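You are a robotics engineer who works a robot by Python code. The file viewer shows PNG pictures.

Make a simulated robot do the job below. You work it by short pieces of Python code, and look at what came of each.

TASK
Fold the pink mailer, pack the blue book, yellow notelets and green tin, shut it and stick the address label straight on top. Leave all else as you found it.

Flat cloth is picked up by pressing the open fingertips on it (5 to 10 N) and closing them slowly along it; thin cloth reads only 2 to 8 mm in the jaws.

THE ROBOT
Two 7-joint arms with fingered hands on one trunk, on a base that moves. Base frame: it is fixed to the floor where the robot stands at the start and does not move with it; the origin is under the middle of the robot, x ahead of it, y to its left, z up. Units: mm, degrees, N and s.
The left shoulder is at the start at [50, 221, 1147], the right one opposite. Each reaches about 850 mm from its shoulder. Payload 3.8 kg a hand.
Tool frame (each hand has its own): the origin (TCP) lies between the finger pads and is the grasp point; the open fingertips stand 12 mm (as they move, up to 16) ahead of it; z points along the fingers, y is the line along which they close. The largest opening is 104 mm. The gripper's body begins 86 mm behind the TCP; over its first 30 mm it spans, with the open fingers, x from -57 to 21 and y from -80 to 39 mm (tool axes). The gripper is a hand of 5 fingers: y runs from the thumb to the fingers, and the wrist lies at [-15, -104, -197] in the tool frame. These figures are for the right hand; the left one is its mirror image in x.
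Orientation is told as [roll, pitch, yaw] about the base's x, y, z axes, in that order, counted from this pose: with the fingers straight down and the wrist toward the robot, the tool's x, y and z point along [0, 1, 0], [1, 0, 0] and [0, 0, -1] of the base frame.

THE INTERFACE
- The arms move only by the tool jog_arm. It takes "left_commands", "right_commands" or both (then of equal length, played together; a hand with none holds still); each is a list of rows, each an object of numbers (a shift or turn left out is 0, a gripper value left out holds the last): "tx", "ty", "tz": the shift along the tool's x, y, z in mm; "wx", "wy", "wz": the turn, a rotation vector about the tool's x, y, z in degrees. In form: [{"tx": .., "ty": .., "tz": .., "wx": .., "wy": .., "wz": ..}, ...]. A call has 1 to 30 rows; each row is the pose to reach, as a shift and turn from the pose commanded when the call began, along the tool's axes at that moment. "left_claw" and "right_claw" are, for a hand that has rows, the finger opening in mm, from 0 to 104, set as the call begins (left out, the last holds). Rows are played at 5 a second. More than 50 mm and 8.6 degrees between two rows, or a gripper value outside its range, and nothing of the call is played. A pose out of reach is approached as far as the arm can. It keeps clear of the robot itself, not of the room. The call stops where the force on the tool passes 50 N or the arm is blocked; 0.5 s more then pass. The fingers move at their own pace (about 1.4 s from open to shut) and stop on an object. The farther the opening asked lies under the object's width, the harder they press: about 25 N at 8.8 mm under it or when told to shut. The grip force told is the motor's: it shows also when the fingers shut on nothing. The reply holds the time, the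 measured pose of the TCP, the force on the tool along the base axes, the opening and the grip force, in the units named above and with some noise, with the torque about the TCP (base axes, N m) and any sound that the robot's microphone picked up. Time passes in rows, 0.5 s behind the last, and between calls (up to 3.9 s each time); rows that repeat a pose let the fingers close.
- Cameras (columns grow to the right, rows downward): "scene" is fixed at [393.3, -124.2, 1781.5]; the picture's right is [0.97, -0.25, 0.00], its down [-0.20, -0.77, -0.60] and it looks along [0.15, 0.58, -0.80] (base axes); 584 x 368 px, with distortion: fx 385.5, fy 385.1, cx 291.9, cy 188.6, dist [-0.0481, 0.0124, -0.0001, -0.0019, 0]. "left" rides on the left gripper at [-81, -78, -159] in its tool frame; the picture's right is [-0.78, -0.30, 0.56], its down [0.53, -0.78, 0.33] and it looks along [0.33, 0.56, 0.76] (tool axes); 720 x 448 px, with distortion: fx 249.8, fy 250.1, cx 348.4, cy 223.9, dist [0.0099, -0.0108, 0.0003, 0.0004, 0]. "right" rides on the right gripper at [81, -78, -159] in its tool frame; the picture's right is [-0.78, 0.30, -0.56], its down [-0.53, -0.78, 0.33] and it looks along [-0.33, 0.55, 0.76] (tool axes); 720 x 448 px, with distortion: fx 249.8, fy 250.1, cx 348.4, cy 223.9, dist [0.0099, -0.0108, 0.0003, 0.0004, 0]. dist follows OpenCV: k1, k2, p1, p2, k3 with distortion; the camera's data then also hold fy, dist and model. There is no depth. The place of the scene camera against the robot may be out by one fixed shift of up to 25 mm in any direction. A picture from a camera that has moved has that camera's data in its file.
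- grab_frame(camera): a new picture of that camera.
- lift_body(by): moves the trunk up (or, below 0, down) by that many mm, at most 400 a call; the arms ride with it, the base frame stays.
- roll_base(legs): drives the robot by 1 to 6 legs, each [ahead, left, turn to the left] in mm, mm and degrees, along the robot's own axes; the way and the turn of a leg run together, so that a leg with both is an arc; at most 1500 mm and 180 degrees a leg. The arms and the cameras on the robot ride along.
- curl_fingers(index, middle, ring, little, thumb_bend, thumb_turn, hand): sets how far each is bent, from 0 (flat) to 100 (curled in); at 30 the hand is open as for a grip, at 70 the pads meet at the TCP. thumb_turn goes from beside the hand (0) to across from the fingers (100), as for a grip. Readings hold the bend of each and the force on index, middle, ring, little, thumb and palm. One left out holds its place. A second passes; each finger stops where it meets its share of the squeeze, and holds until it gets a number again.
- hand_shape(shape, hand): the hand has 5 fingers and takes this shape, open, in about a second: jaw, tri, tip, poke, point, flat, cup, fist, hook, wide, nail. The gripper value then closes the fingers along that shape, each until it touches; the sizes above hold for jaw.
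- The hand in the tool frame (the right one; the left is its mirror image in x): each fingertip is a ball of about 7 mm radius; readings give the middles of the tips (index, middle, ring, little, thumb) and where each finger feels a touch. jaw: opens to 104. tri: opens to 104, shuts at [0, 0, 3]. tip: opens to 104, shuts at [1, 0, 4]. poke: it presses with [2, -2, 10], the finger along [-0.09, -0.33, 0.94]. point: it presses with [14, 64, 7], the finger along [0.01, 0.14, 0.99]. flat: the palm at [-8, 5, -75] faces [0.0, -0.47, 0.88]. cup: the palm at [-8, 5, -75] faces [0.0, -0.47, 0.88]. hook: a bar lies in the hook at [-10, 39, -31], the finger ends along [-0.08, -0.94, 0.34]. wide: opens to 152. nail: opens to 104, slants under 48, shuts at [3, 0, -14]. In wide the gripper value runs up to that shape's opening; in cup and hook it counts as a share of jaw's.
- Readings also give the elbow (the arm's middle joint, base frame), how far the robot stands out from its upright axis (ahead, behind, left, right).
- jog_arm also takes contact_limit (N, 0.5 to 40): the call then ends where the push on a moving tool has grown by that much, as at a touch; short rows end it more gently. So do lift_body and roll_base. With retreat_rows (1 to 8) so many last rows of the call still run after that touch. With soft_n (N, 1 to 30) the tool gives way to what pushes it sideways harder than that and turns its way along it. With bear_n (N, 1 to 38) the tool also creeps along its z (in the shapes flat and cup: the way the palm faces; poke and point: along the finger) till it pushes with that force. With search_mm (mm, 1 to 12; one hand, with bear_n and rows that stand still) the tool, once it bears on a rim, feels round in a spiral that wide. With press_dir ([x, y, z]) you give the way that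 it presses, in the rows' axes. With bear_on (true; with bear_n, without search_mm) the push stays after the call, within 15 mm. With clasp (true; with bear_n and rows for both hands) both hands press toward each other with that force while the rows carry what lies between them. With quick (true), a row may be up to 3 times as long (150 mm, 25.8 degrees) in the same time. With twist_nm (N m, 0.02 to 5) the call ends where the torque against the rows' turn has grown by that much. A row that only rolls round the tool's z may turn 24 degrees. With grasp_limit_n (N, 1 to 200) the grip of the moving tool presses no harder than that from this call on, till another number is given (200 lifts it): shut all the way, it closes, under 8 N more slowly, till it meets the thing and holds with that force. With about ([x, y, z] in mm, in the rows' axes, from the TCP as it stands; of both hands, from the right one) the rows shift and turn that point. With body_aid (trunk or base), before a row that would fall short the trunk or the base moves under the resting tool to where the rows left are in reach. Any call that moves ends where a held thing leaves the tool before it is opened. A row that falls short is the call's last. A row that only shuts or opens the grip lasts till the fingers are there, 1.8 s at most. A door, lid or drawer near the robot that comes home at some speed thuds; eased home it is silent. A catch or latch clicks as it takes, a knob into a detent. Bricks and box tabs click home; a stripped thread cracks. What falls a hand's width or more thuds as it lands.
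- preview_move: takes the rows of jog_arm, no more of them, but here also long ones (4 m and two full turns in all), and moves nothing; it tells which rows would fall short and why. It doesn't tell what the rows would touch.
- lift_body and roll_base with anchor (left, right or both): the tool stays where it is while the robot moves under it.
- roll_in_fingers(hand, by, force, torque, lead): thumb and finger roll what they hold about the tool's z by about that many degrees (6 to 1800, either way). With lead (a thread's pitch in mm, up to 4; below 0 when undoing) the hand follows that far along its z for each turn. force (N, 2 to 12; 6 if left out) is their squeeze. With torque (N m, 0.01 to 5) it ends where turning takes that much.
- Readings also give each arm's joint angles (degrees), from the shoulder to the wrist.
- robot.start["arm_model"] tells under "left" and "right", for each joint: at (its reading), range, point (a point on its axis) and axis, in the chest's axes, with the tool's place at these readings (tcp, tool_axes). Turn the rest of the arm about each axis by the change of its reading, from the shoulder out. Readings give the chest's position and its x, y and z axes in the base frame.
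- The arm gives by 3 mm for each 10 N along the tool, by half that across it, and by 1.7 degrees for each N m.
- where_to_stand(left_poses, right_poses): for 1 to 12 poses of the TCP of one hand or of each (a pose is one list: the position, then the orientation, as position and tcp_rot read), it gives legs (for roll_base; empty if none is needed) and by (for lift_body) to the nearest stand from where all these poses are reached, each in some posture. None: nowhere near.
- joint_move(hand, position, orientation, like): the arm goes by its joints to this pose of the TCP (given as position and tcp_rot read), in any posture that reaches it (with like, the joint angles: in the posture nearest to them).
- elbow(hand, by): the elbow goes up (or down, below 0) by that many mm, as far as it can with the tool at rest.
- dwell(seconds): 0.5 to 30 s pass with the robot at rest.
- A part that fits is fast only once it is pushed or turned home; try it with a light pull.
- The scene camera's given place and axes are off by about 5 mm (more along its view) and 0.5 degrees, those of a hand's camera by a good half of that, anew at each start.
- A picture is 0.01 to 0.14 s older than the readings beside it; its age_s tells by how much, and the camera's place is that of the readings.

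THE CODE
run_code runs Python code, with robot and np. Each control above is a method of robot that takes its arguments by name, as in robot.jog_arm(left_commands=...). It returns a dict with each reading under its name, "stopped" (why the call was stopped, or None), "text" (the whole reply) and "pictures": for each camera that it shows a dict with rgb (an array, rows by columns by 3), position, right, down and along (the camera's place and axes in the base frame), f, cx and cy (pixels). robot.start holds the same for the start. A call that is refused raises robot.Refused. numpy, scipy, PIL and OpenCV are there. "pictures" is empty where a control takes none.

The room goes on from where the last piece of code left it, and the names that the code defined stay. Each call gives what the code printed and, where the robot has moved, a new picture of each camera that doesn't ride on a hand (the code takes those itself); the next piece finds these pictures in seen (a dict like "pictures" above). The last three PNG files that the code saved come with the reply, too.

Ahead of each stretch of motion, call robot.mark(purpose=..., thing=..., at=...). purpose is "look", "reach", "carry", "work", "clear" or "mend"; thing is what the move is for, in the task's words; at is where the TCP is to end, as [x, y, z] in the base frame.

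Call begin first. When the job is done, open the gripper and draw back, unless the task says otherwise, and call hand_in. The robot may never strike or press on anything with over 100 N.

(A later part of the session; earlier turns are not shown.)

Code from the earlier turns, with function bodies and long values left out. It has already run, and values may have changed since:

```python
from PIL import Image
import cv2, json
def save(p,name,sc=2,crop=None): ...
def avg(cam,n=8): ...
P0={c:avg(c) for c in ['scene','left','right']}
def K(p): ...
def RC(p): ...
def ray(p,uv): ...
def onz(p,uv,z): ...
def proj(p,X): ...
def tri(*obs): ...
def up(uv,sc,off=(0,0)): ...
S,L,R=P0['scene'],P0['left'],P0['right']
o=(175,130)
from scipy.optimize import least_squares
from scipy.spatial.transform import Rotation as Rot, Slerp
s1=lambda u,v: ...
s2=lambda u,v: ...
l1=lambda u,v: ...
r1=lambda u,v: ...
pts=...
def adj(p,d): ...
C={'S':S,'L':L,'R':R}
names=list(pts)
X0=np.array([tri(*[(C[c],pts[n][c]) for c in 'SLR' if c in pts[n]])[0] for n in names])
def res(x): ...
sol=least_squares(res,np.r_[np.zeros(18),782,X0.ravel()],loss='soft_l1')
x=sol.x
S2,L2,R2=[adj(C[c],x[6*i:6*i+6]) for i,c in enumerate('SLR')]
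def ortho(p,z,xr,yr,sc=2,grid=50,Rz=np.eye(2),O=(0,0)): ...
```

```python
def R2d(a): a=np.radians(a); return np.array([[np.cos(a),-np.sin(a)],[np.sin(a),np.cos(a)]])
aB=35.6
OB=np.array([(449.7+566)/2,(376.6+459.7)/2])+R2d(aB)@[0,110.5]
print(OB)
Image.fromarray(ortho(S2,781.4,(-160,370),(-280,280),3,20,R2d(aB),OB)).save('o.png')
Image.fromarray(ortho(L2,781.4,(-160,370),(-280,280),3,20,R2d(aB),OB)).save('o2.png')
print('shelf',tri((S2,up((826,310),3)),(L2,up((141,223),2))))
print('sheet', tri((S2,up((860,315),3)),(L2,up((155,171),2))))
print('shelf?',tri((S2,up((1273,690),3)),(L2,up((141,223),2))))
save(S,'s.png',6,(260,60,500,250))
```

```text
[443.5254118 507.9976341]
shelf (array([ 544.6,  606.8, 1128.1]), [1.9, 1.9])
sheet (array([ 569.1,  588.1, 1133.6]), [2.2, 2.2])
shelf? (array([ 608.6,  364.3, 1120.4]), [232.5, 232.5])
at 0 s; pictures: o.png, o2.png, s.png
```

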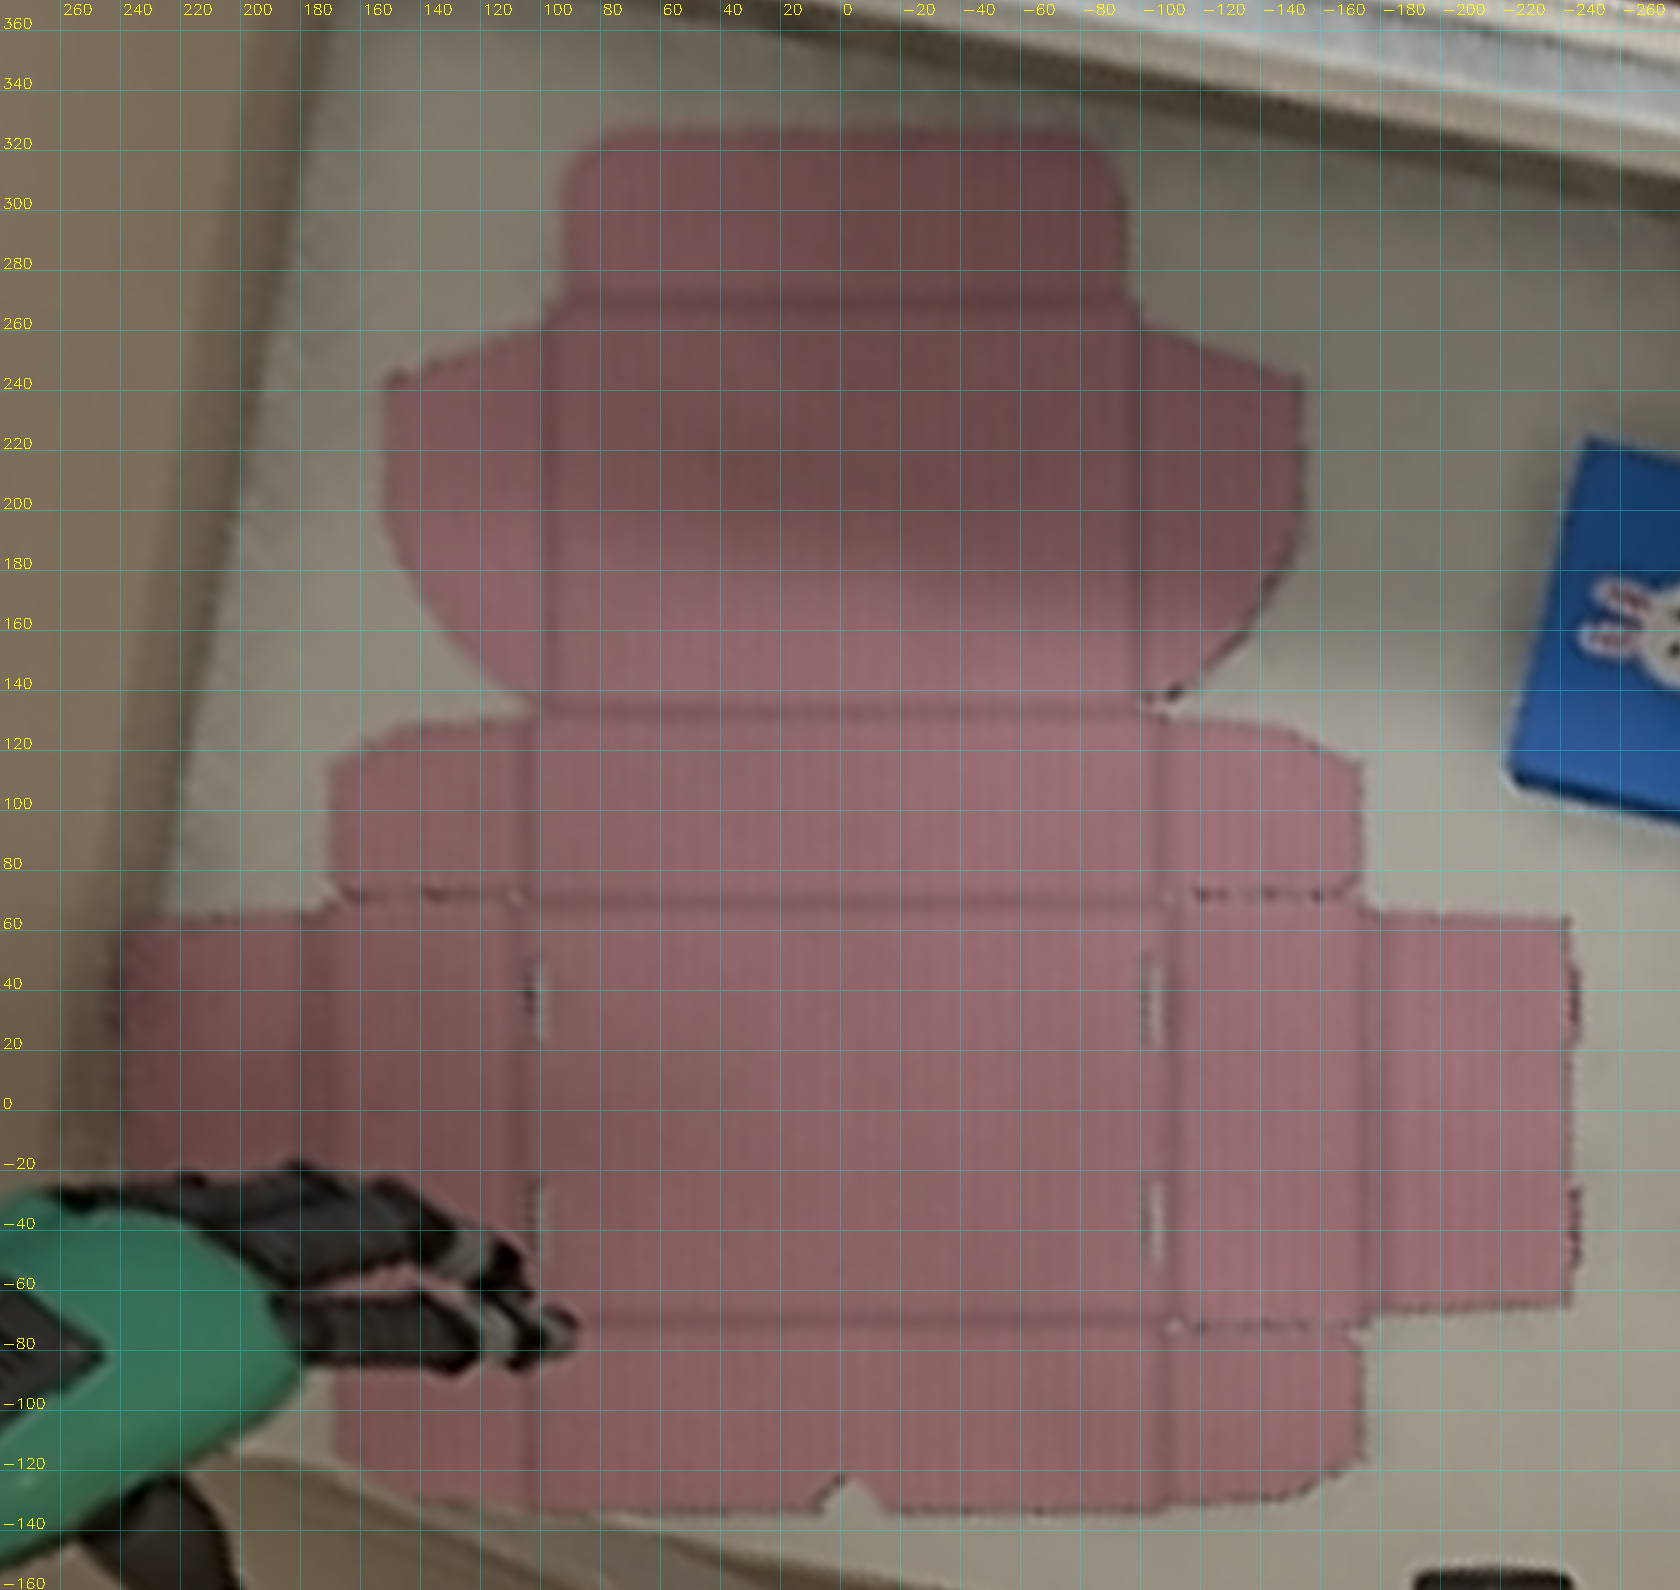

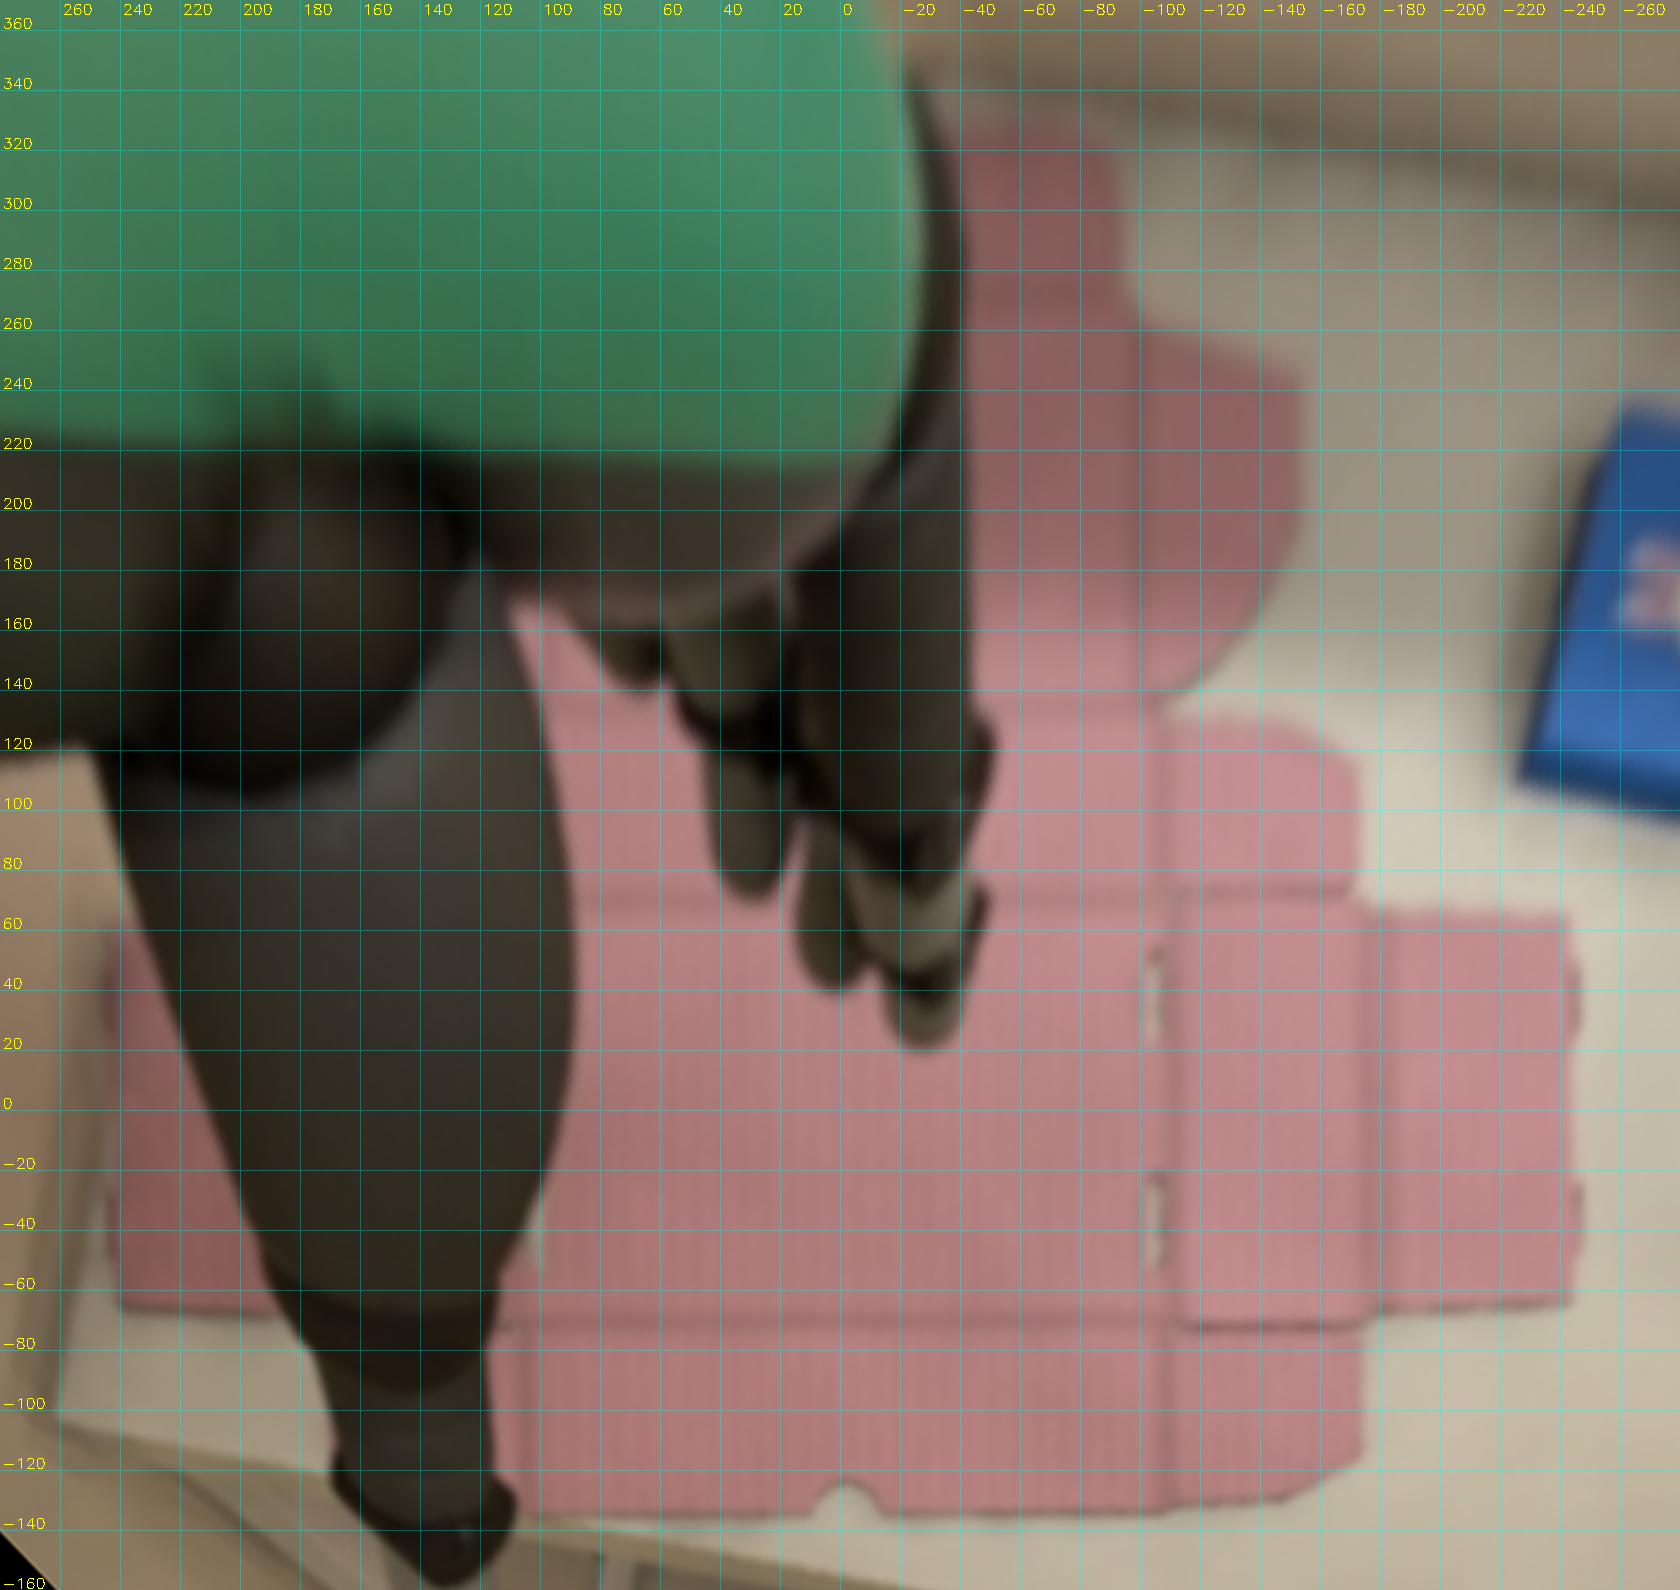

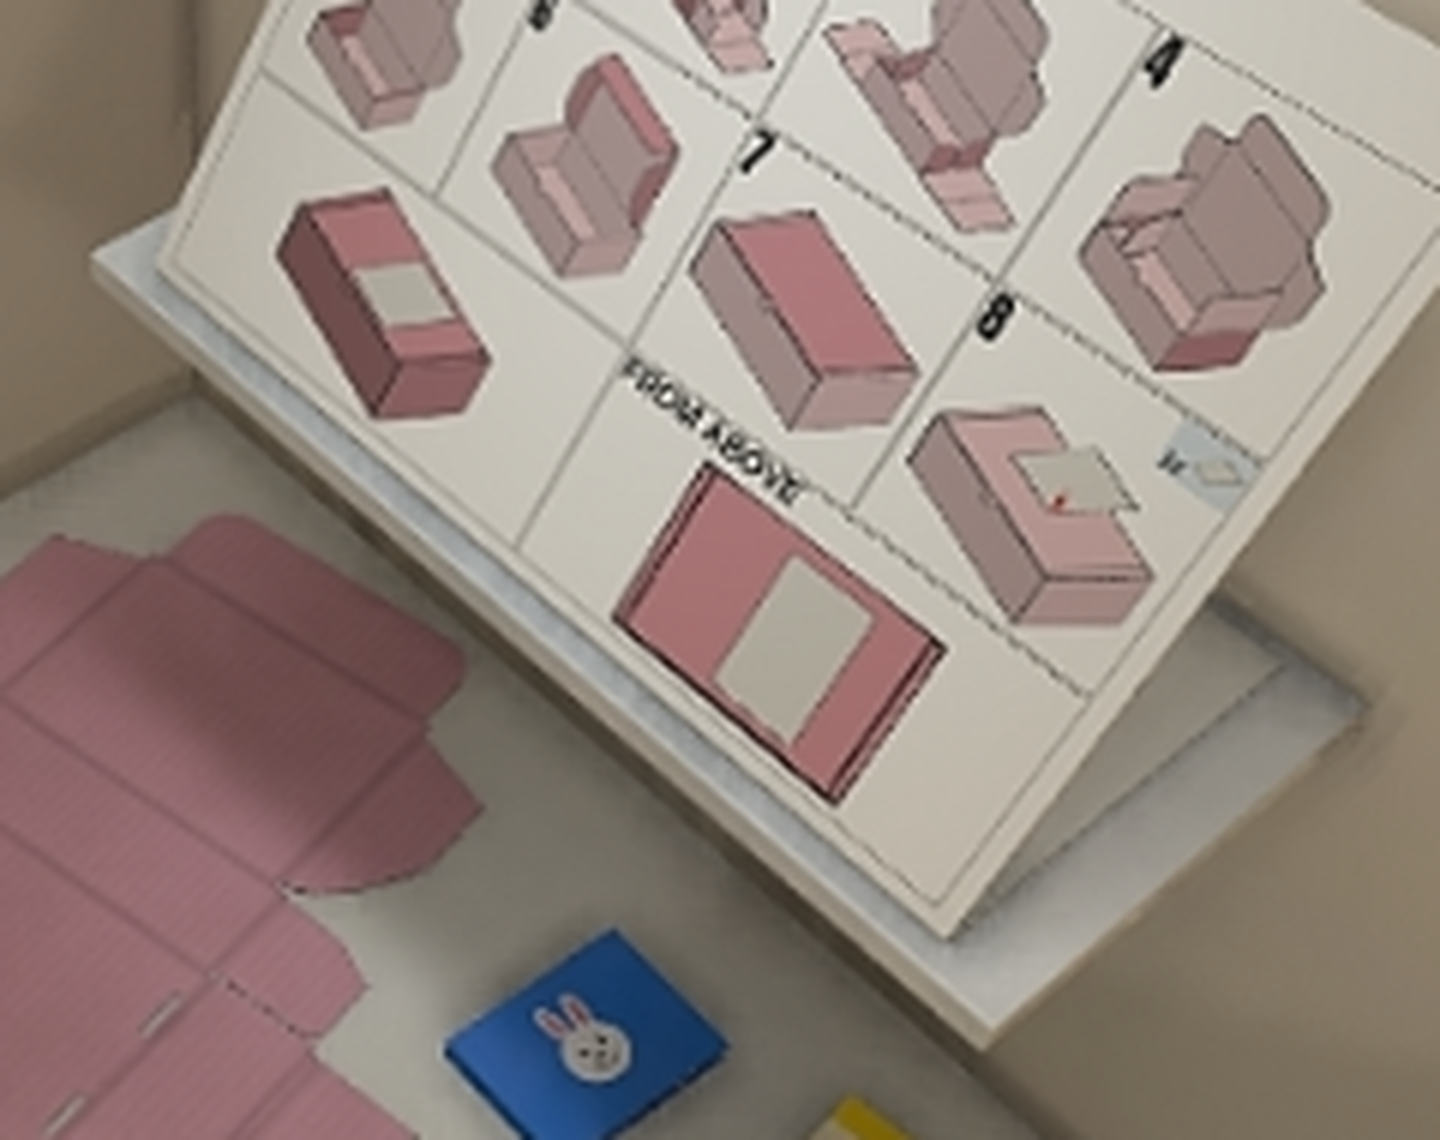

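```python
aT=23.6; OT=np.array([208.,660.]); ZT=779.5
def toT(X): X=np.array(X,float); return np.r_[(X[:2]-OT)@R2d(aT),X[2:]].round(1)
def frT(X): X=np.array(X,float); return np.r_[OT+R2d(aT)@X[:2],X[2:]]
s3=lambda u,v:up((u,v),3)
for n,p,uv,z in [('tbl nl',L2,up((618,828),2),ZT),('tbl front',L2,up((1255,0),2),ZT),('tbl nr',R2,up((690,592),2),ZT),('tbl front',R2,up((0,578),2),ZT),('tbl fr',R2,up((672,172),2),ZT),('tbl fl',S2,s3(878,378),ZT),
 ('base1',S2,s3(330,1080),0),('base2',S2,s3(690,828),0),('base L1',L2,up((800,625),2),0),('base L2',L2,up((1060,890),2),0),('leg l',S2,s3(655,868),0),('leg l',L2,up((885,715),2),0),('leg r',L2,up((1155,372),2),0),('leg r',R2,up((475,622),2),0),
 ('cab floor',R2,up((487,716),2),0),('cab floor2',R2,up((560,741),2),0),('bin',R2,up((635,810),2),0),('shelf r',S2,s3(1273,692),1128),('shelf rb',S2,s3(1462,531),1128),('shelf l',S2,s3(826,310),1128),
 ('robot',None,None,None)]:
    if p is not None: print(n,toT(onz(p,uv,z)))
print('robot',toT([0,0,0]))
print('cab top',tri((S2,s3(1655,797)),(R2,up((850,0),2))))
o_,d_=ray(S2,s3(876,100)); print('corner',[toT(o_+d_*t) for t in (1100,1200,1250,1300)])
o_,d_=ray(S2,s3(876,300)); print('corner',[toT(o_+d_*t) for t in (1200,1300,1400)])
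for n,Xi in zip(names,x[19:].reshape(-1,3)): print(n,toT(Xi))
a=Image.fromarray(R['rgb']).crop((290,160,450,380)).resize((960,1320),Image.LANCZOS); b=Image.fromarray(L['rgb']).crop((260,165,420,385)).resize((960,1320),Image.LANCZOS)
im=Image.new('RGB',(1920,1320)); im.paste(a,(0,0)); im.paste(b,(960,0)); im=im.point(lambda v:255*(v/255)**0.6); im.save('f.png')
save(S,'s.png',10,(90,140,230,240))
```

```text
tbl nl [7.000e-01 3.600e+00 7.795e+02]
tbl front [   5.8 -713.8  779.5]
tbl nr [  12.3 -852.1  779.5]
tbl front [   7.2 -468.5  779.5]
tbl fr [ 507.3 -845.4  779.5]
tbl fl [498.9   5.6 779.5]
base1 [-512.9  -10.9    0. ]
base2 [114.    0.9   0. ]
base L1 [259.2 -14.    0. ]
base L2 [-306.4  -13.     0. ]
leg l [ 32.1 -22.8   0. ]
leg l [22.4 -9.2  0. ]
leg r [  38.6 -827.8    0. ]
leg r [  36.3 -832.9    0. ]
cab floor [-138.  -875.8    0. ]
cab floor2 [ -198.  -1026.5     0. ]
bin [ -347.  -1201.1     0. ]
shelf r [ 294.1 -660.9 1128. ]
shelf rb [ 510.1 -658.6 1128. ]
shelf l [ 286.8 -186.  1128. ]
robot [-454.8 -521.5    0. ]
cab top (array([1029.3,   57.3, 1021.3]), [11.9, 11.9])
corner [array([ 438.5,  -60.6, 1204.9]), array([ 492. ,    6.4, 1153.4]), array([ 518.8,   39.8, 1127.7]), array([ 545.6,   73.3, 1101.9])]
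corner [array([424.3, -81.5, 998.2]), array([472.2, -21.9, 933.8]), array([520.1,  37.7, 869.4])]
iw_f [ 142.4 -485.2  781.6]
iw_b [ 267.4 -457.9  781.4]
ear_b [ 302.5 -379.1  781.2]
slot1 [ 139.8 -344.5  781.4]
slot2 [ 212.3 -328.2  781.4]
c1 [ 108.  -356.4  781.3]
c2 [ 247.8 -326.9  781.5]
dust [ 425.6 -333.   781.4]
earf [  77.9 -428.   781.3]
lab1 [ 119.  -600.8  854.5]
lab2 [ 234.6 -606.   855.1]
lab3 [ 230.5 -683.4  856. ]
lab4 [ 114.5 -678.2  855.7]
pr1 [ 261.4 -587.5  853.1]
pr2 [ 256.1 -706.   852.1]
bk1 [ 307.  -431.7  791.3]
bk2 [ 415.7 -518.1  792.6]
bk3 [ 419.3 -435.3  792.1]
bk4 [ 306.4 -516.3  791.8]
y1 [ 444.9 -574.6  788.8]
y2 [ 454.6 -664.2  790.5]
y3 [ 385.3 -580.7  788.7]
y4 [ 396.2 -668.9  791.1]
star [ 321.8 -644.5  791. ]
tc [ 511.2 -846.2  779.3]
at 0 s; pictures: f.png, s.png
```

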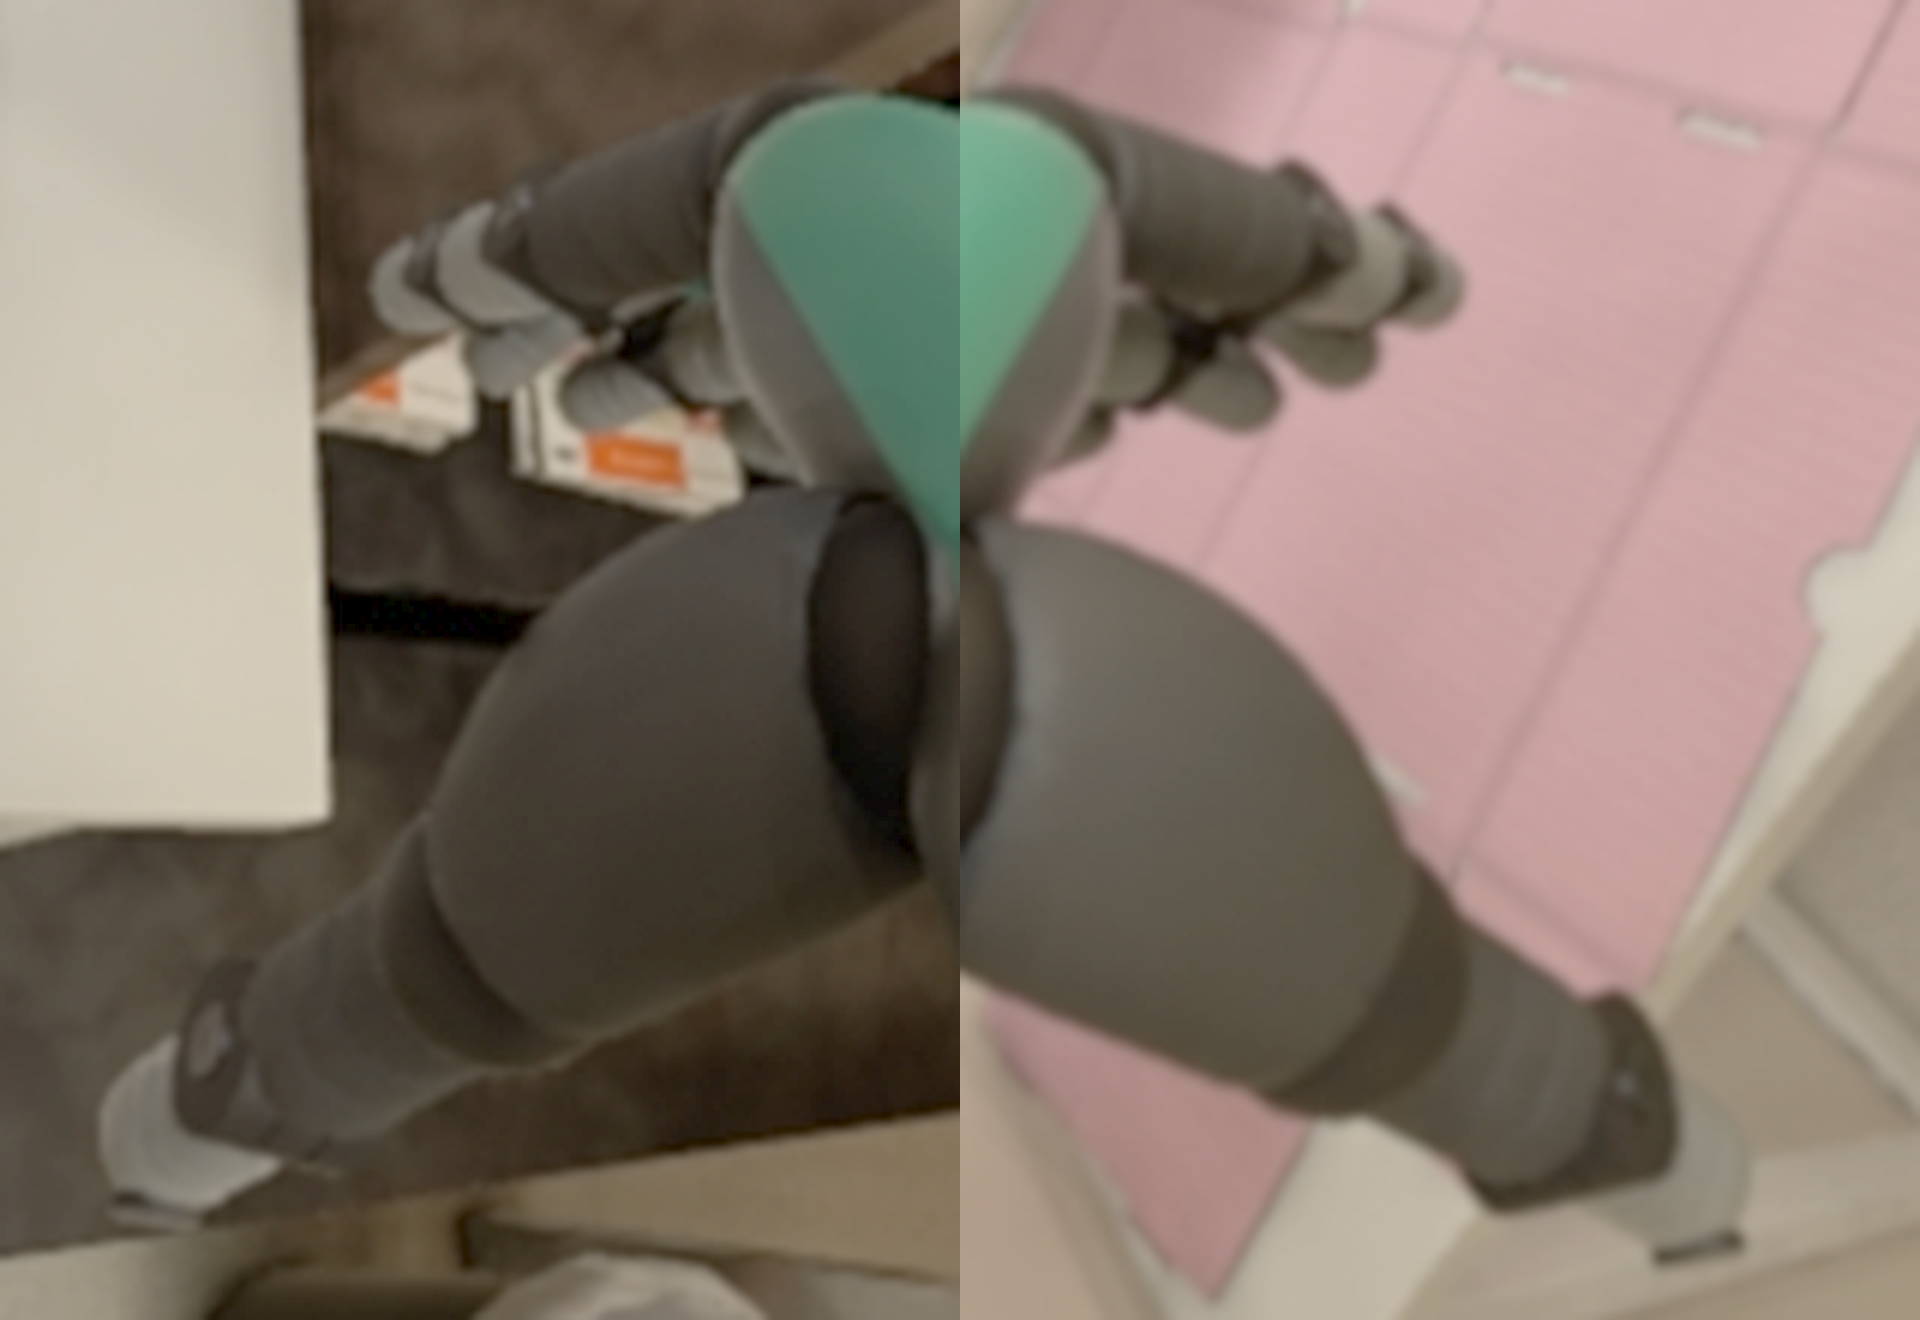

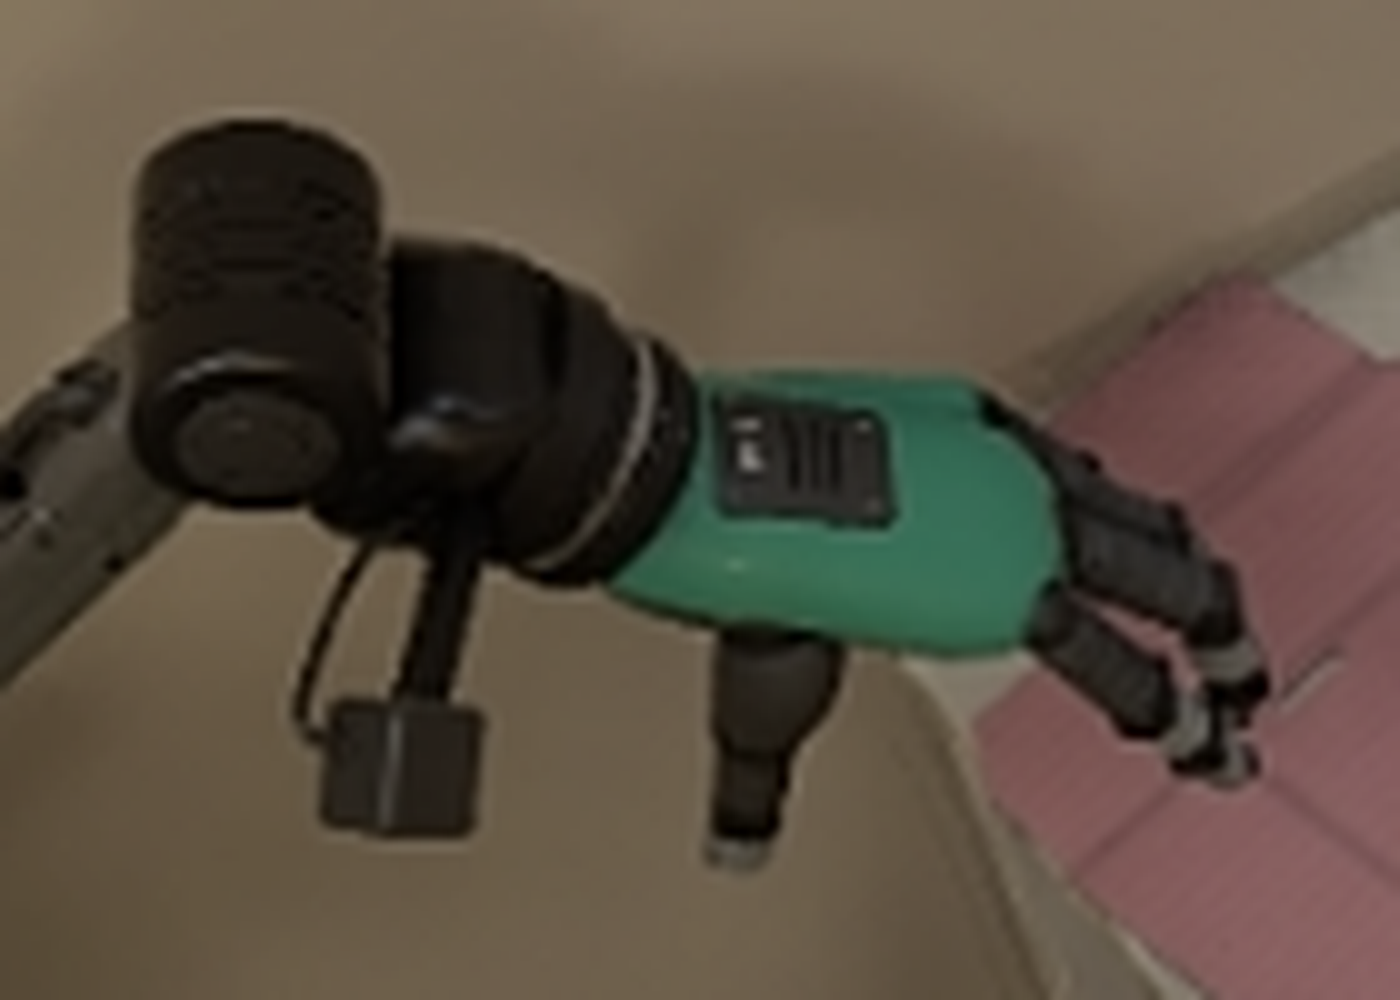

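```python
aT=24.1; OT=np.array([207.5,663.5])
def Rz(a): return Rot.from_euler('z',a,degrees=True).as_matrix()
def Ry(a): return Rot.from_euler('y',a,degrees=True).as_matrix()
def Rx(a): return Rot.from_euler('x',a,degrees=True).as_matrix()
R0=np.array([[0,1,0],[1,0,0],[0,0,-1.]])
def rpy2R(r): return Rz(r[2])@Ry(r[1])@Rx(r[0])@R0
def R2rpy(M): return Rot.from_matrix(M@R0.T).as_euler('xyz',degrees=True)
AM=robot.start['arm_model']
def fk(h,q):
    m=AM[h]; Rm=np.eye(3); t=np.zeros(3); pts_=[];axs=[]
    for i in range(7):
        p=np.array(m['point'][i]); a=np.array(m['axis'][i]); a=a/np.linalg.norm(a)
        pw=Rm@p+t; aw=Rm@a; pts_.append(pw); axs.append(aw)
        Q=cv2.Rodrigues(aw*np.radians(q[i]-m['at'][i]))[0]; Rm=Q@Rm; t=Q@(t-pw)+pw
    return Rm@np.array(m['tcp'])+t, Rm@np.array(m['tool_axes']).T, np.array(pts_), np.array(axs)
def chest_of(r): return np.array(r['chest position'],float), np.array(r['chest axes'],float).T
def chest_at(u,v,hd,dz=0):
    p=frT([u,v,0]); Rm=Rz(aT+hd); return p+Rm@[16,0,1151.7+dz], Rm@np.array([[0.99,0,0.141],[0,1,0],[-0.141,0,0.99]])
def ik(h,ch,p,Rt,q0,it=60,qp=None,kp=0.05):
    cp,cR=ch; pc=cR.T@(np.array(p)-cp); Rc=cR.T@Rt; q=np.array(q0,float); rg=np.array(AM[h]['range'])
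    for k in range(it):
        t,Rm,ps,ax=fk(h,q); e=np.r_[(pc-t)/300,cv2.Rodrigues(Rc@Rm.T)[0].ravel()]
        J=np.r_[np.cross(ax,t-ps).T/300,ax.T]
        w=np.ones(7)
        for _ in range(2):
            Jw=J*w; Ji=(Jw.T@np.linalg.inv(Jw@Jw.T+1e-4*np.eye(6)))*w[:,None]; dq=Ji@e
            if qp is not None and k<it-10: dq=dq+(np.eye(7)-Ji@J)@(w*np.radians(qp-q))*kp
            bad=((q<=rg[:,0]+.1)&(dq<0))|((q>=rg[:,1]-.1)&(dq>0))
            if not bad.any(): break
            w[bad]=0
        n=np.abs(dq).max(); dq=dq*min(1,.25/max(n,1e-9)); q=np.clip(q+np.degrees(dq),rg[:,0],rg[:,1])
        if np.abs(e).max()<5e-4 and (qp is None or k>=it-10): break
    t,Rm,ps,ax=fk(h,q); err=(np.linalg.norm(pc-t),np.degrees(np.linalg.norm(cv2.Rodrigues(Rc@Rm.T)[0])))
    return q,err,ps@cR.T+cp
r=robot.start
for h in ['left','right']:
    t,Rm,ps,ax=fk(h,r[h+'_joint angles']); cp,cR=chest_of(r); print(cR@t+cp,r[h+'_position'],cR@ps[3]+cp,r[h+'_elbow'],R2rpy(cR@Rm))
print(toT([0,0,0]),toT(np.r_[OB+R2d(aB)@[0,-2],0]))
for uv,z in [((1140,650),60),((1175,620),60),((1168,700),330),((1330,708),350),((1300,548),330),((1440,483),330)]: print(onz(L2,up(uv,2),z).round())
for uv,z in [((150,800),60),((420,875),60),((150,822),330)]: print(onz(R2,up(uv,2),z).round())
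print(tri((L2,up((1136,683),2)),(R2,up((420,878),2))),tri((L2,up((1172,615),2)),(R2,up((420,878),2))),tri((L2,up((1136,683),2)),(R2,up((152,800),2))))
```

```text
[278.2357126  423.63690326 966.72066513] [278.4, 422.6, 967.0] [-83.31062176 406.03900608 961.6044102 ] [-81.6, 408.1, 961.5] [-0.06259289  0.11844524 -0.13060847]
[499.35742848   7.69273675 991.21486308] [498.6, 8.5, 992.0] [ 274.53627074 -207.6054633   957.13600763] [271.9, -207.6, 957.8] [-0.07800948  0.12491701 -0.0215561 ]
[-460.3 -520.9    0. ] [ 152.4 -240.3    0. ]
[187. 233.  60.]
[206. 169.  60.]
[139. 270. 330.]
[ 90. 159. 350.]
[223.  74. 330.]
[224. -60. 330.]
[194. 191.  60.]
[ 196. -199.   60.]
[234. 153. 330.]
(array([ 343.3,  256.6, 1389.4]), [165.2, 165.2]) (array([273.7, 130.8, 741.6]), [161.4, 161.4]) (array([ 123.2,  231.3, -323.7]), [10.3, 10.3])
at 0 s; pictures: none, as the robot has not moved
```

```python
def nrm(v): v=np.array(v,float); return v/np.linalg.norm(v)
def zy(z,y):
    z=nrm(z); y=np.array(y,float); y=nrm(y-z*(y@z)); return np.c_[np.cross(y,z),y,z]
def ori(yaw=0,fwd=0,roll=0): return Rz(yaw)@Ry(-fwd)@Rx(roll)@R0
class Frame:
    def __init__(s,u,v,psi=0): s.u,s.v,s.psi=u,v,psi; s.o=frT([u,v,ZT]); s.R=Rz(aT+psi)
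    def p(s,x): return s.o+s.R@np.array(x,float)
    def inv(s,X): return (np.array(X,float)-s.o)@s.R
    def pose(s,x,Rl,tip=(0,0,0)):
        Rm=s.R@Rl; return s.p(x)-Rm@np.array(tip,float),Rm
TB=Frame(0,0,0)
def mir(h,v): v=np.array(v,float); return v*[-1,1,1] if h=='left' else v
TH=np.array([0,-60,2.]); PT=np.array([14,64,0.]); PK=np.array([2,0,3.])
def sols(h,ch,p,Rt,n=24,seed=0):
    rg=np.array(AM[h]['range']); rs=np.random.RandomState(seed); out=[]
    for i in range(n):
        q0=np.array([rs.uniform(-30,90),rs.uniform(0,70),rs.uniform(-90,90),rs.uniform(30,130),rs.uniform(-140,140),rs.uniform(-100,100),rs.uniform(-140,140)])
        q,e,ps=ik(h,ch,p,Rt,q0,40)
        if e[0]<2 and e[1]<1: out.append((np.minimum(q-rg[:,0],rg[:,1]-q).min(),q,ps))
    return sorted(out,key=lambda t:-t[0])
def chain(h,ch,poses,q0,qp=None,show=True):
    q=np.array(q0,float); prev=None; res=[]
    for nm,(p,Rt) in poses:
        if prev is None: t,Rm,_,_=fk(h,q); prev=(ch[1]@t+ch[0],ch[1]@Rm)
        ang=np.degrees(np.linalg.norm(cv2.Rodrigues(Rt@prev[1].T)[0])); n=int(max(ang/8,np.linalg.norm(p-prev[0])/40,1))+1
        sl=Slerp([0,1],Rot.from_matrix([prev[1],Rt])); me=0
        for t in np.linspace(0,1,n+1)[1:]:
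            q,e,ps=ik(h,ch,prev[0]*(1-t)+p*t,sl(t).as_matrix(),q,15 if qp is not None else 25,qp); me=max(me,e[0],e[1])
        prev=(p,Rt); res.append((q,ps,me))
        if show: print(f'{nm:10s}',q.round().astype(int),'err %.0f/%.0f'%(max(e),me),'elb',TB.inv(ps[3]).round(),'wr',TB.inv(ps[5]).round())
    return res
B=Frame(90,-300,0)
def wallpt(th,r,b,off): # back wall
    t=np.radians(th); return [70+r*np.cos(t)+off*np.sin(t),b,r*np.sin(t)-off*np.cos(t)]
Rp=[('front0',B.pose([-134,-30,7],ori(15,45),TH)),('front1',B.pose([-45,-30,50],ori(15,30),TH)),
('mid',B.pose([100,-200,100],zy([0.5,0.7,-.5],[0.5,-0.3,-0.8]),PT)),
('back0',B.pose([133,-105,7],zy([-.31,.85,-.42],[0,0,-1]),PT)),('back55',B.pose(wallpt(55,58,-95,9),zy([0,.85,-.45],[.7,0,-.7]),PT)),('back110',B.pose(wallpt(110,58,-95,9),zy([0.2,.85,-.45],[1,0,-.3]),PT)),
('side0',B.pose([-67,-225,7],ori(10,45),TH)),('side90',B.pose([-30,-118,120],ori(90,15),TH)),('side180',B.pose([0,-100,15],ori(90,0)))]
Lp=[('hold',B.pose([0,60,9],ori(-30,20),mir('left',PT)))]
for st in [(-460,-520,0),(-460,-520,15),(-420,-520,15),(-400,-560,25)]:
    ch=chest_at(*st); print(st)
    chain('right',ch,Rp,robot.start['right_joint angles']); chain('left',ch,Lp,robot.start['left_joint angles'])
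```

```text
(-460, -520, 0)
front0     [ 37   0 -82  92 -51 -69  82] err 0/0 elb [-259. -714.  114.] wr [-207. -389.  117.]
front1     [ 48  -6 -67  81 -22 -65  63] err 0/0 elb [-210. -681.  155.] wr [ -85. -380.  200.]
mid        [ 36 -21 -19  90 -14 -85 117] err 0/0 elb [-255. -629.  140.] wr [  15. -518.  293.]
back0      [ 86 -19   5   2  18 -80  87] err 58/58 elb [-128. -647.  339.] wr [ 171. -537.  258.]
back55     [ 81 -22  -6   2  30 -46  61] err 72/72 elb [-139. -628.  314.] wr [ 146. -504.  205.]
back110    [ 65 -23 -26   2 113 -16 -25] err 146/146 elb [-169. -615.  244.] wr [  77. -494.   63.]
side0      [  47  -14    2    2  164  -59 -172] err 181/203 elb [-205. -669.  164.] wr [ -21. -587.  -96.]
side90     [ 91 -23 -97   2 145 -74 -78] err 56/223 elb [-150. -600.  331.] wr [ 158. -488.  295.]
side180    [  82  -23 -131    2  162  -66  -78] err 26/49 elb [-159. -606.  278.] wr [ 140. -491.  206.]
hold       [ -3  38   9 102  73 -46 -43] err 0/0 elb [-420. -117.  137.] wr [ -91. -102.  137.]
(-460, -520, 15)
front0     [ 34  12 -75 102 -52 -78  82] err 0/0 elb [-212. -718.  107.] wr [-207. -389.  117.]
front1     [ 44   9 -60  96 -23 -73  65] err 0/0 elb [-166. -693.  139.] wr [ -85. -380.  200.]
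mid        [ 30  -8 -11 106 -11 -92 120] err 0/0 elb [-231. -639.  110.] wr [  15. -518.  293.]
back0      [ 85  -4   6   4  21 -82  85] err 7/7 elb [ -74. -626.  328.] wr [ 226. -519.  244.]
back55     [ 81  -7 -11   2  42 -51  57] err 113/113 elb [ -84. -607.  309.] wr [ 204. -493.  196.]
back110    [ 61  -9  31   2  87 -27 -49] err 184/184 elb [-120. -624.  210.] wr [ 103. -500.    2.]
side0      [  42   -6  102    2   77  -74 -172] err 198/218 elb [-197. -677.  119.] wr [ -34. -579. -149.]
side90     [ 90 -10  -2   2  51 -80 -77] err 94/231 elb [ -84. -595.  355.] wr [ 209. -458.  291.]
side180    [ 81  -9 -14   2  48 -72 -78] err 63/87 elb [ -90. -595.  308.] wr [ 193. -470.  194.]
hold       [ 23  35 -19  91  72 -46 -42] err 0/0 elb [-420. -113.  138.] wr [ -91. -102.  137.]
(-420, -520, 15)
front0     [ 33  12 -80 105 -54 -83  82] err 0/0 elb [-178. -717.  104.] wr [-207. -389.  117.]
front1     [ 42  10 -63 101 -26 -78  66] err 0/0 elb [-135. -698.  132.] wr [ -85. -380.  200.]
mid        [ 24  -8 -15 114 -13 -95 122] err 0/0 elb [-218. -645.   98.] wr [  15. -518.  293.]
back0      [  61   -8    4   47   21 -100   93] err 0/0 elb [ -79. -619.  215.] wr [ 233. -516.  243.]
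back55     [ 22  -8  -9 101  12 -77  82] err 0/0 elb [-225. -651.   94.] wr [  55. -527.  214.]
back110    [  0  -2 -20 115  -2 -45  76] err 0/0 elb [-328. -702.   74.] wr [ -58. -527.  147.]
side0      [-16  13 -25 126 -63 -37  63] err 0/0 elb [-384. -794.   93.] wr [-144. -570.  117.]
side90     [ 62  34 -57 101  82 -56 -24] err 0/0 elb [ -63. -803.  231.] wr [  75. -513.  301.]
side180    [ 61  31 -65  87  77 -59 -32] err 0/0 elb [ -65. -786.  218.] wr [ 105. -504.  212.]
hold       [ 13  37 -13  99  72 -46 -42] err 0/0 elb [-420. -113.  134.] wr [ -91. -102.  137.]
(-400, -560, 25)
front0     [ 34  11 -80 103 -55 -93  84] err 0/0 elb [-125. -708.  106.] wr [-207. -389.  117.]
front1     [ 41  13 -62 104 -28 -86  70] err 0/0 elb [ -85. -702.  131.] wr [ -85. -380.  200.]
mid        [ 20  -4 -13 121 -16 -98 128] err 0/0 elb [-189. -676.   88.] wr [  15. -518.  293.]
back0      [  50   -4    6   67   22 -106   99] err 0/0 elb [ -67. -632.  169.] wr [ 233. -516.  243.]
back55     [ 16  -3  -8 110  10 -77  90] err 0/0 elb [-201. -688.   83.] wr [  55. -527.  214.]
back110    [ -5   0 -19 120 -13 -45  89] err 0/0 elb [-295. -744.   76.] wr [ -58. -527.  147.]
side0      [-19  17 -28 129 -72 -50  73] err 0/0 elb [-322. -847.  103.] wr [-144. -570.  117.]
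side90     [ 53  40 -48 110  73 -57 -14] err 0/0 elb [ -19. -816.  213.] wr [  75. -513.  301.]
side180    [ 52  38 -56  97  69 -60 -22] err 0/0 elb [ -24. -807.  201.] wr [ 105. -504.  212.]
hold       [ 25  33 -22  90  77 -51 -50] err 0/0 elb [-415. -159.  135.] wr [ -91. -102.  137.]
at 0 s; pictures: none, as the robot has not moved
```

```python
B0=Frame(152.4,-240.3,11.5); B=Frame(60,-262,-5)
Rp=[('pre',B.pose([120,-220,110],zy([0.1,0.7,-.7],[0.7,-0.4,-0.4]),PT)),
('back0',B.pose([133,-105,7],zy([-.25,.83,-.5],[0,0,-1]),PT)),('back55',B.pose(wallpt(55,58,-95,9),zy([-0.05,.8,-.55],[.6,0,-.8]),PT)),('back110',B.pose(wallpt(110,58,-95,9),zy([0.2,.75,-.6],[1,0,-.3]),PT)),
('out',B.pose([0,-220,120],ori(40,20))),
('front0',B.pose([-125,-40,-10],ori(35,45),TH)),('front1',B.pose([-45,-40,50],ori(35,30),TH)),
('side0',B.pose([-60,-225,-10],ori(20,45),TH)),('side90',B.pose([-30,-118,120],ori(90,15),TH)),('side180',B.pose([0,-100,15],ori(90,0)))]
Lp=[('hold0',B0.pose([0,55,10],ori(-75,0))),('hold',B.pose([0,55,10],ori(-75,0))),('holdlean',B.pose([0,55,10],Ry(-22)@ori(-75,0)))]
for st in [(-420,-520,10,0),(-400,-560,15,0),(-400,-560,15,80),(-380,-590,20,60)]:
    ch=chest_at(*st); print(st)
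    chain('right',ch,Rp,robot.start['right_joint angles']); chain('left',ch,Lp,robot.start['left_joint angles'])
```

```text
(-420, -520, 10, 0)
pre        [ 22  -5 -20 118  -6 -97  87] err 0/0 elb [-236. -676.   93.] wr [ -13. -546.  297.]
back0      [  55  -21    3   56    6 -100  103] err 0/0 elb [-131. -587.  201.] wr [ 173. -469.  251.]
back55     [ 25 -19 -18  96  -4 -85  91] err 0/0 elb [-241. -608.  113.] wr [  26. -465.  243.]
back110    [  5  -4 -38 111 -26 -56  91] err 0/0 elb [-325. -688.   76.] wr [-106. -459.  166.]
out        [ 26  36 -39 135  13 -69  34] err 0/0 elb [-204. -867.  140.] wr [ -86. -588.  270.]
front0     [ 13   2 -65  99 -65 -49  70] err 0/0 elb [-294. -708.   76.] wr [-210. -390.  100.]
front1     [ 26  -5 -52  99 -28 -58  40] err 0/0 elb [-232. -664.   97.] wr [-100. -380.  200.]
side0      [ -4  23 -46 121 -66 -48  73] err 0/0 elb [-346. -825.   90.] wr [-182. -540.  100.]
side90     [ 66  24 -65 101  71 -53 -10] err 0/0 elb [ -72. -779.  231.] wr [  27. -472.  301.]
side180    [ 64  22 -73  87  69 -56 -18] err 0/0 elb [ -77. -768.  218.] wr [  57. -467.  212.]
hold0      [ 57  31 -36  56  80 -78 -69] err 0/0 elb [-219. -122.  216.] wr [108. -86. 207.]
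hold       [ 47  39 -35  75  86 -85 -75] err 0/0 elb [-268.  -93.  200.] wr [  62. -102.  207.]
holdlean   [ 30  47 -25  92  89 -65 -87] err 0/0 elb [-340.  -72.  185.] wr [-11. -95. 188.]
(-400, -560, 15, 0)
pre        [ 20  -5 -22 121 -10 -98  92] err 0/0 elb [-214. -702.   89.] wr [ -13. -546.  297.]
back0      [  50  -22    3   64    4 -101  106] err 0/0 elb [-122. -601.  185.] wr [ 173. -469.  252.]
back55     [ 23 -19 -20  99  -7 -85  96] err 0/0 elb [-222. -635.  110.] wr [  26. -465.  243.]
back110    [  6  -4 -41 110 -33 -60 100] err 0/0 elb [-289. -718.   76.] wr [-106. -459.  166.]
out        [ 25  34 -42 137   5 -75  39] err 0/0 elb [-161. -877.  130.] wr [ -86. -588.  270.]
front0     [ 19   0 -70  95 -65 -59  75] err 0/0 elb [-235. -718.   81.] wr [-210. -390.  100.]
front1     [ 28  -5 -55  97 -32 -63  47] err 0/0 elb [-190. -681.  102.] wr [-100. -380.  200.]
side0      [  3  24 -56 120 -68 -62  78] err 0/0 elb [-272. -857.   91.] wr [-182. -540.  100.]
side90     [ 64  23 -63 103  63 -55  -2] err 0/0 elb [ -37. -785.  220.] wr [  27. -472.  301.]
side180    [ 62  22 -70  91  63 -57 -10] err 0/0 elb [ -44. -781.  207.] wr [  57. -467.  212.]
hold0      [ 62  27 -38  48  81 -80 -76] err 0/0 elb [-212. -159.  227.] wr [108. -86. 207.]
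hold       [ 51  37 -37  70  86 -88 -80] err 0/0 elb [-267. -130.  204.] wr [  62. -102.  207.]
holdlean   [ 34  45 -27  87  91 -69 -92] err 0/0 elb [-340. -112.  184.] wr [-11. -95. 188.]
(-400, -560, 15, 80)
pre        [ 12  -1 -23 116 -10 -84  94] err 0/0 elb [-248. -729.  158.] wr [ -13. -546.  297.]
back0      [ 48 -18   0  54   8 -89 105] err 0/0 elb [-121. -619.  252.] wr [ 173. -469.  252.]
back55     [ 19 -16 -20  91  -6 -72  97] err 0/0 elb [-235. -654.  178.] wr [  26. -465.  243.]
back110    [  1  -6 -37  99 -40 -45 105] err 0/0 elb [-312. -716.  157.] wr [-106. -459.  166.]
out        [ 18  37 -47 130  -4 -61  45] err 0/0 elb [-187. -896.  208.] wr [ -86. -588.  270.]
front0     [ 13  -3 -66  80 -81 -50  90] err 0/0 elb [-266. -709.  159.] wr [-210. -390.  100.]
front1     [ 19  -8 -50  87 -43 -49  51] err 0/0 elb [-234. -680.  170.] wr [-100. -380.  200.]
side0      [ -5  17 -48 105 -84 -50  91] err 0/0 elb [-317. -833.  164.] wr [-182. -540.  100.]
side90     [ 64  25 -75  98  62 -41  -3] err 0/0 elb [ -38. -795.  299.] wr [  27. -472.  301.]
side180    [ 63  21 -82  81  66 -44 -13] err 0/0 elb [ -45. -772.  285.] wr [  57. -467.  212.]
hold0      [ 63  19 -36  27  78 -74 -90] err 0/0 elb [-187. -194.  304.] wr [108. -86. 207.]
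hold       [ 48  30 -36  58  81 -83 -90] err 0/0 elb [-259. -155.  263.] wr [  62. -102.  207.]
holdlean   [  31   38  -26   76   88  -66 -103] err 0/0 elb [-334. -139.  237.] wr [-11. -95. 188.]
(-380, -590, 20, 60)
pre        [ 11  -1 -24 121 -14 -90  99] err 0/0 elb [-219. -746.  137.] wr [ -13. -546.  297.]
back0      [ 43 -19   1  65   6 -94 108] err 0/0 elb [-115. -627.  217.] wr [ 173. -469.  252.]
back55     [ 17 -16 -21  96  -9 -76 101] err 0/0 elb [-215. -671.  156.] wr [  26. -465.  243.]
back110    [  2  -5 -40 102 -44 -53 111] err 0/0 elb [-275. -741.  137.] wr [-106. -459.  166.]
out        [ 16  35 -46 134  -9 -69  46] err 0/0 elb [-149. -899.  179.] wr [ -86. -588.  270.]
front0     [ 16  -4 -69  81 -76 -59  88] err 0/0 elb [-220. -717.  142.] wr [-210. -390.  100.]
front1     [ 23  -7 -53  89 -43 -57  55] err 0/0 elb [-188. -694.  153.] wr [-100. -380.  200.]
side0      [ -1  20 -56 109 -79 -63  89] err 0/0 elb [-252. -859.  144.] wr [-182. -540.  100.]
side90     [ 59  25 -68 103  53 -48   4] err 0/0 elb [ -11. -797.  261.] wr [  27. -472.  301.]
side180    [ 58  23 -74  88  56 -50  -5] err 0/0 elb [ -18. -785.  250.] wr [  57. -467.  212.]
hold0      [ 70  14 -38  17  79 -76 -96] err 0/0 elb [-171. -225.  312.] wr [108. -86. 207.]
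hold       [ 53  29 -38  55  82 -86 -93] err 0/0 elb [-255. -178.  254.] wr [  62. -102.  207.]
holdlean   [  36   37  -28   74   88  -71 -105] err 0/0 elb [-331. -163.  224.] wr [-11. -95. 188.]
at 0 s; pictures: none, as the robot has not moved
```

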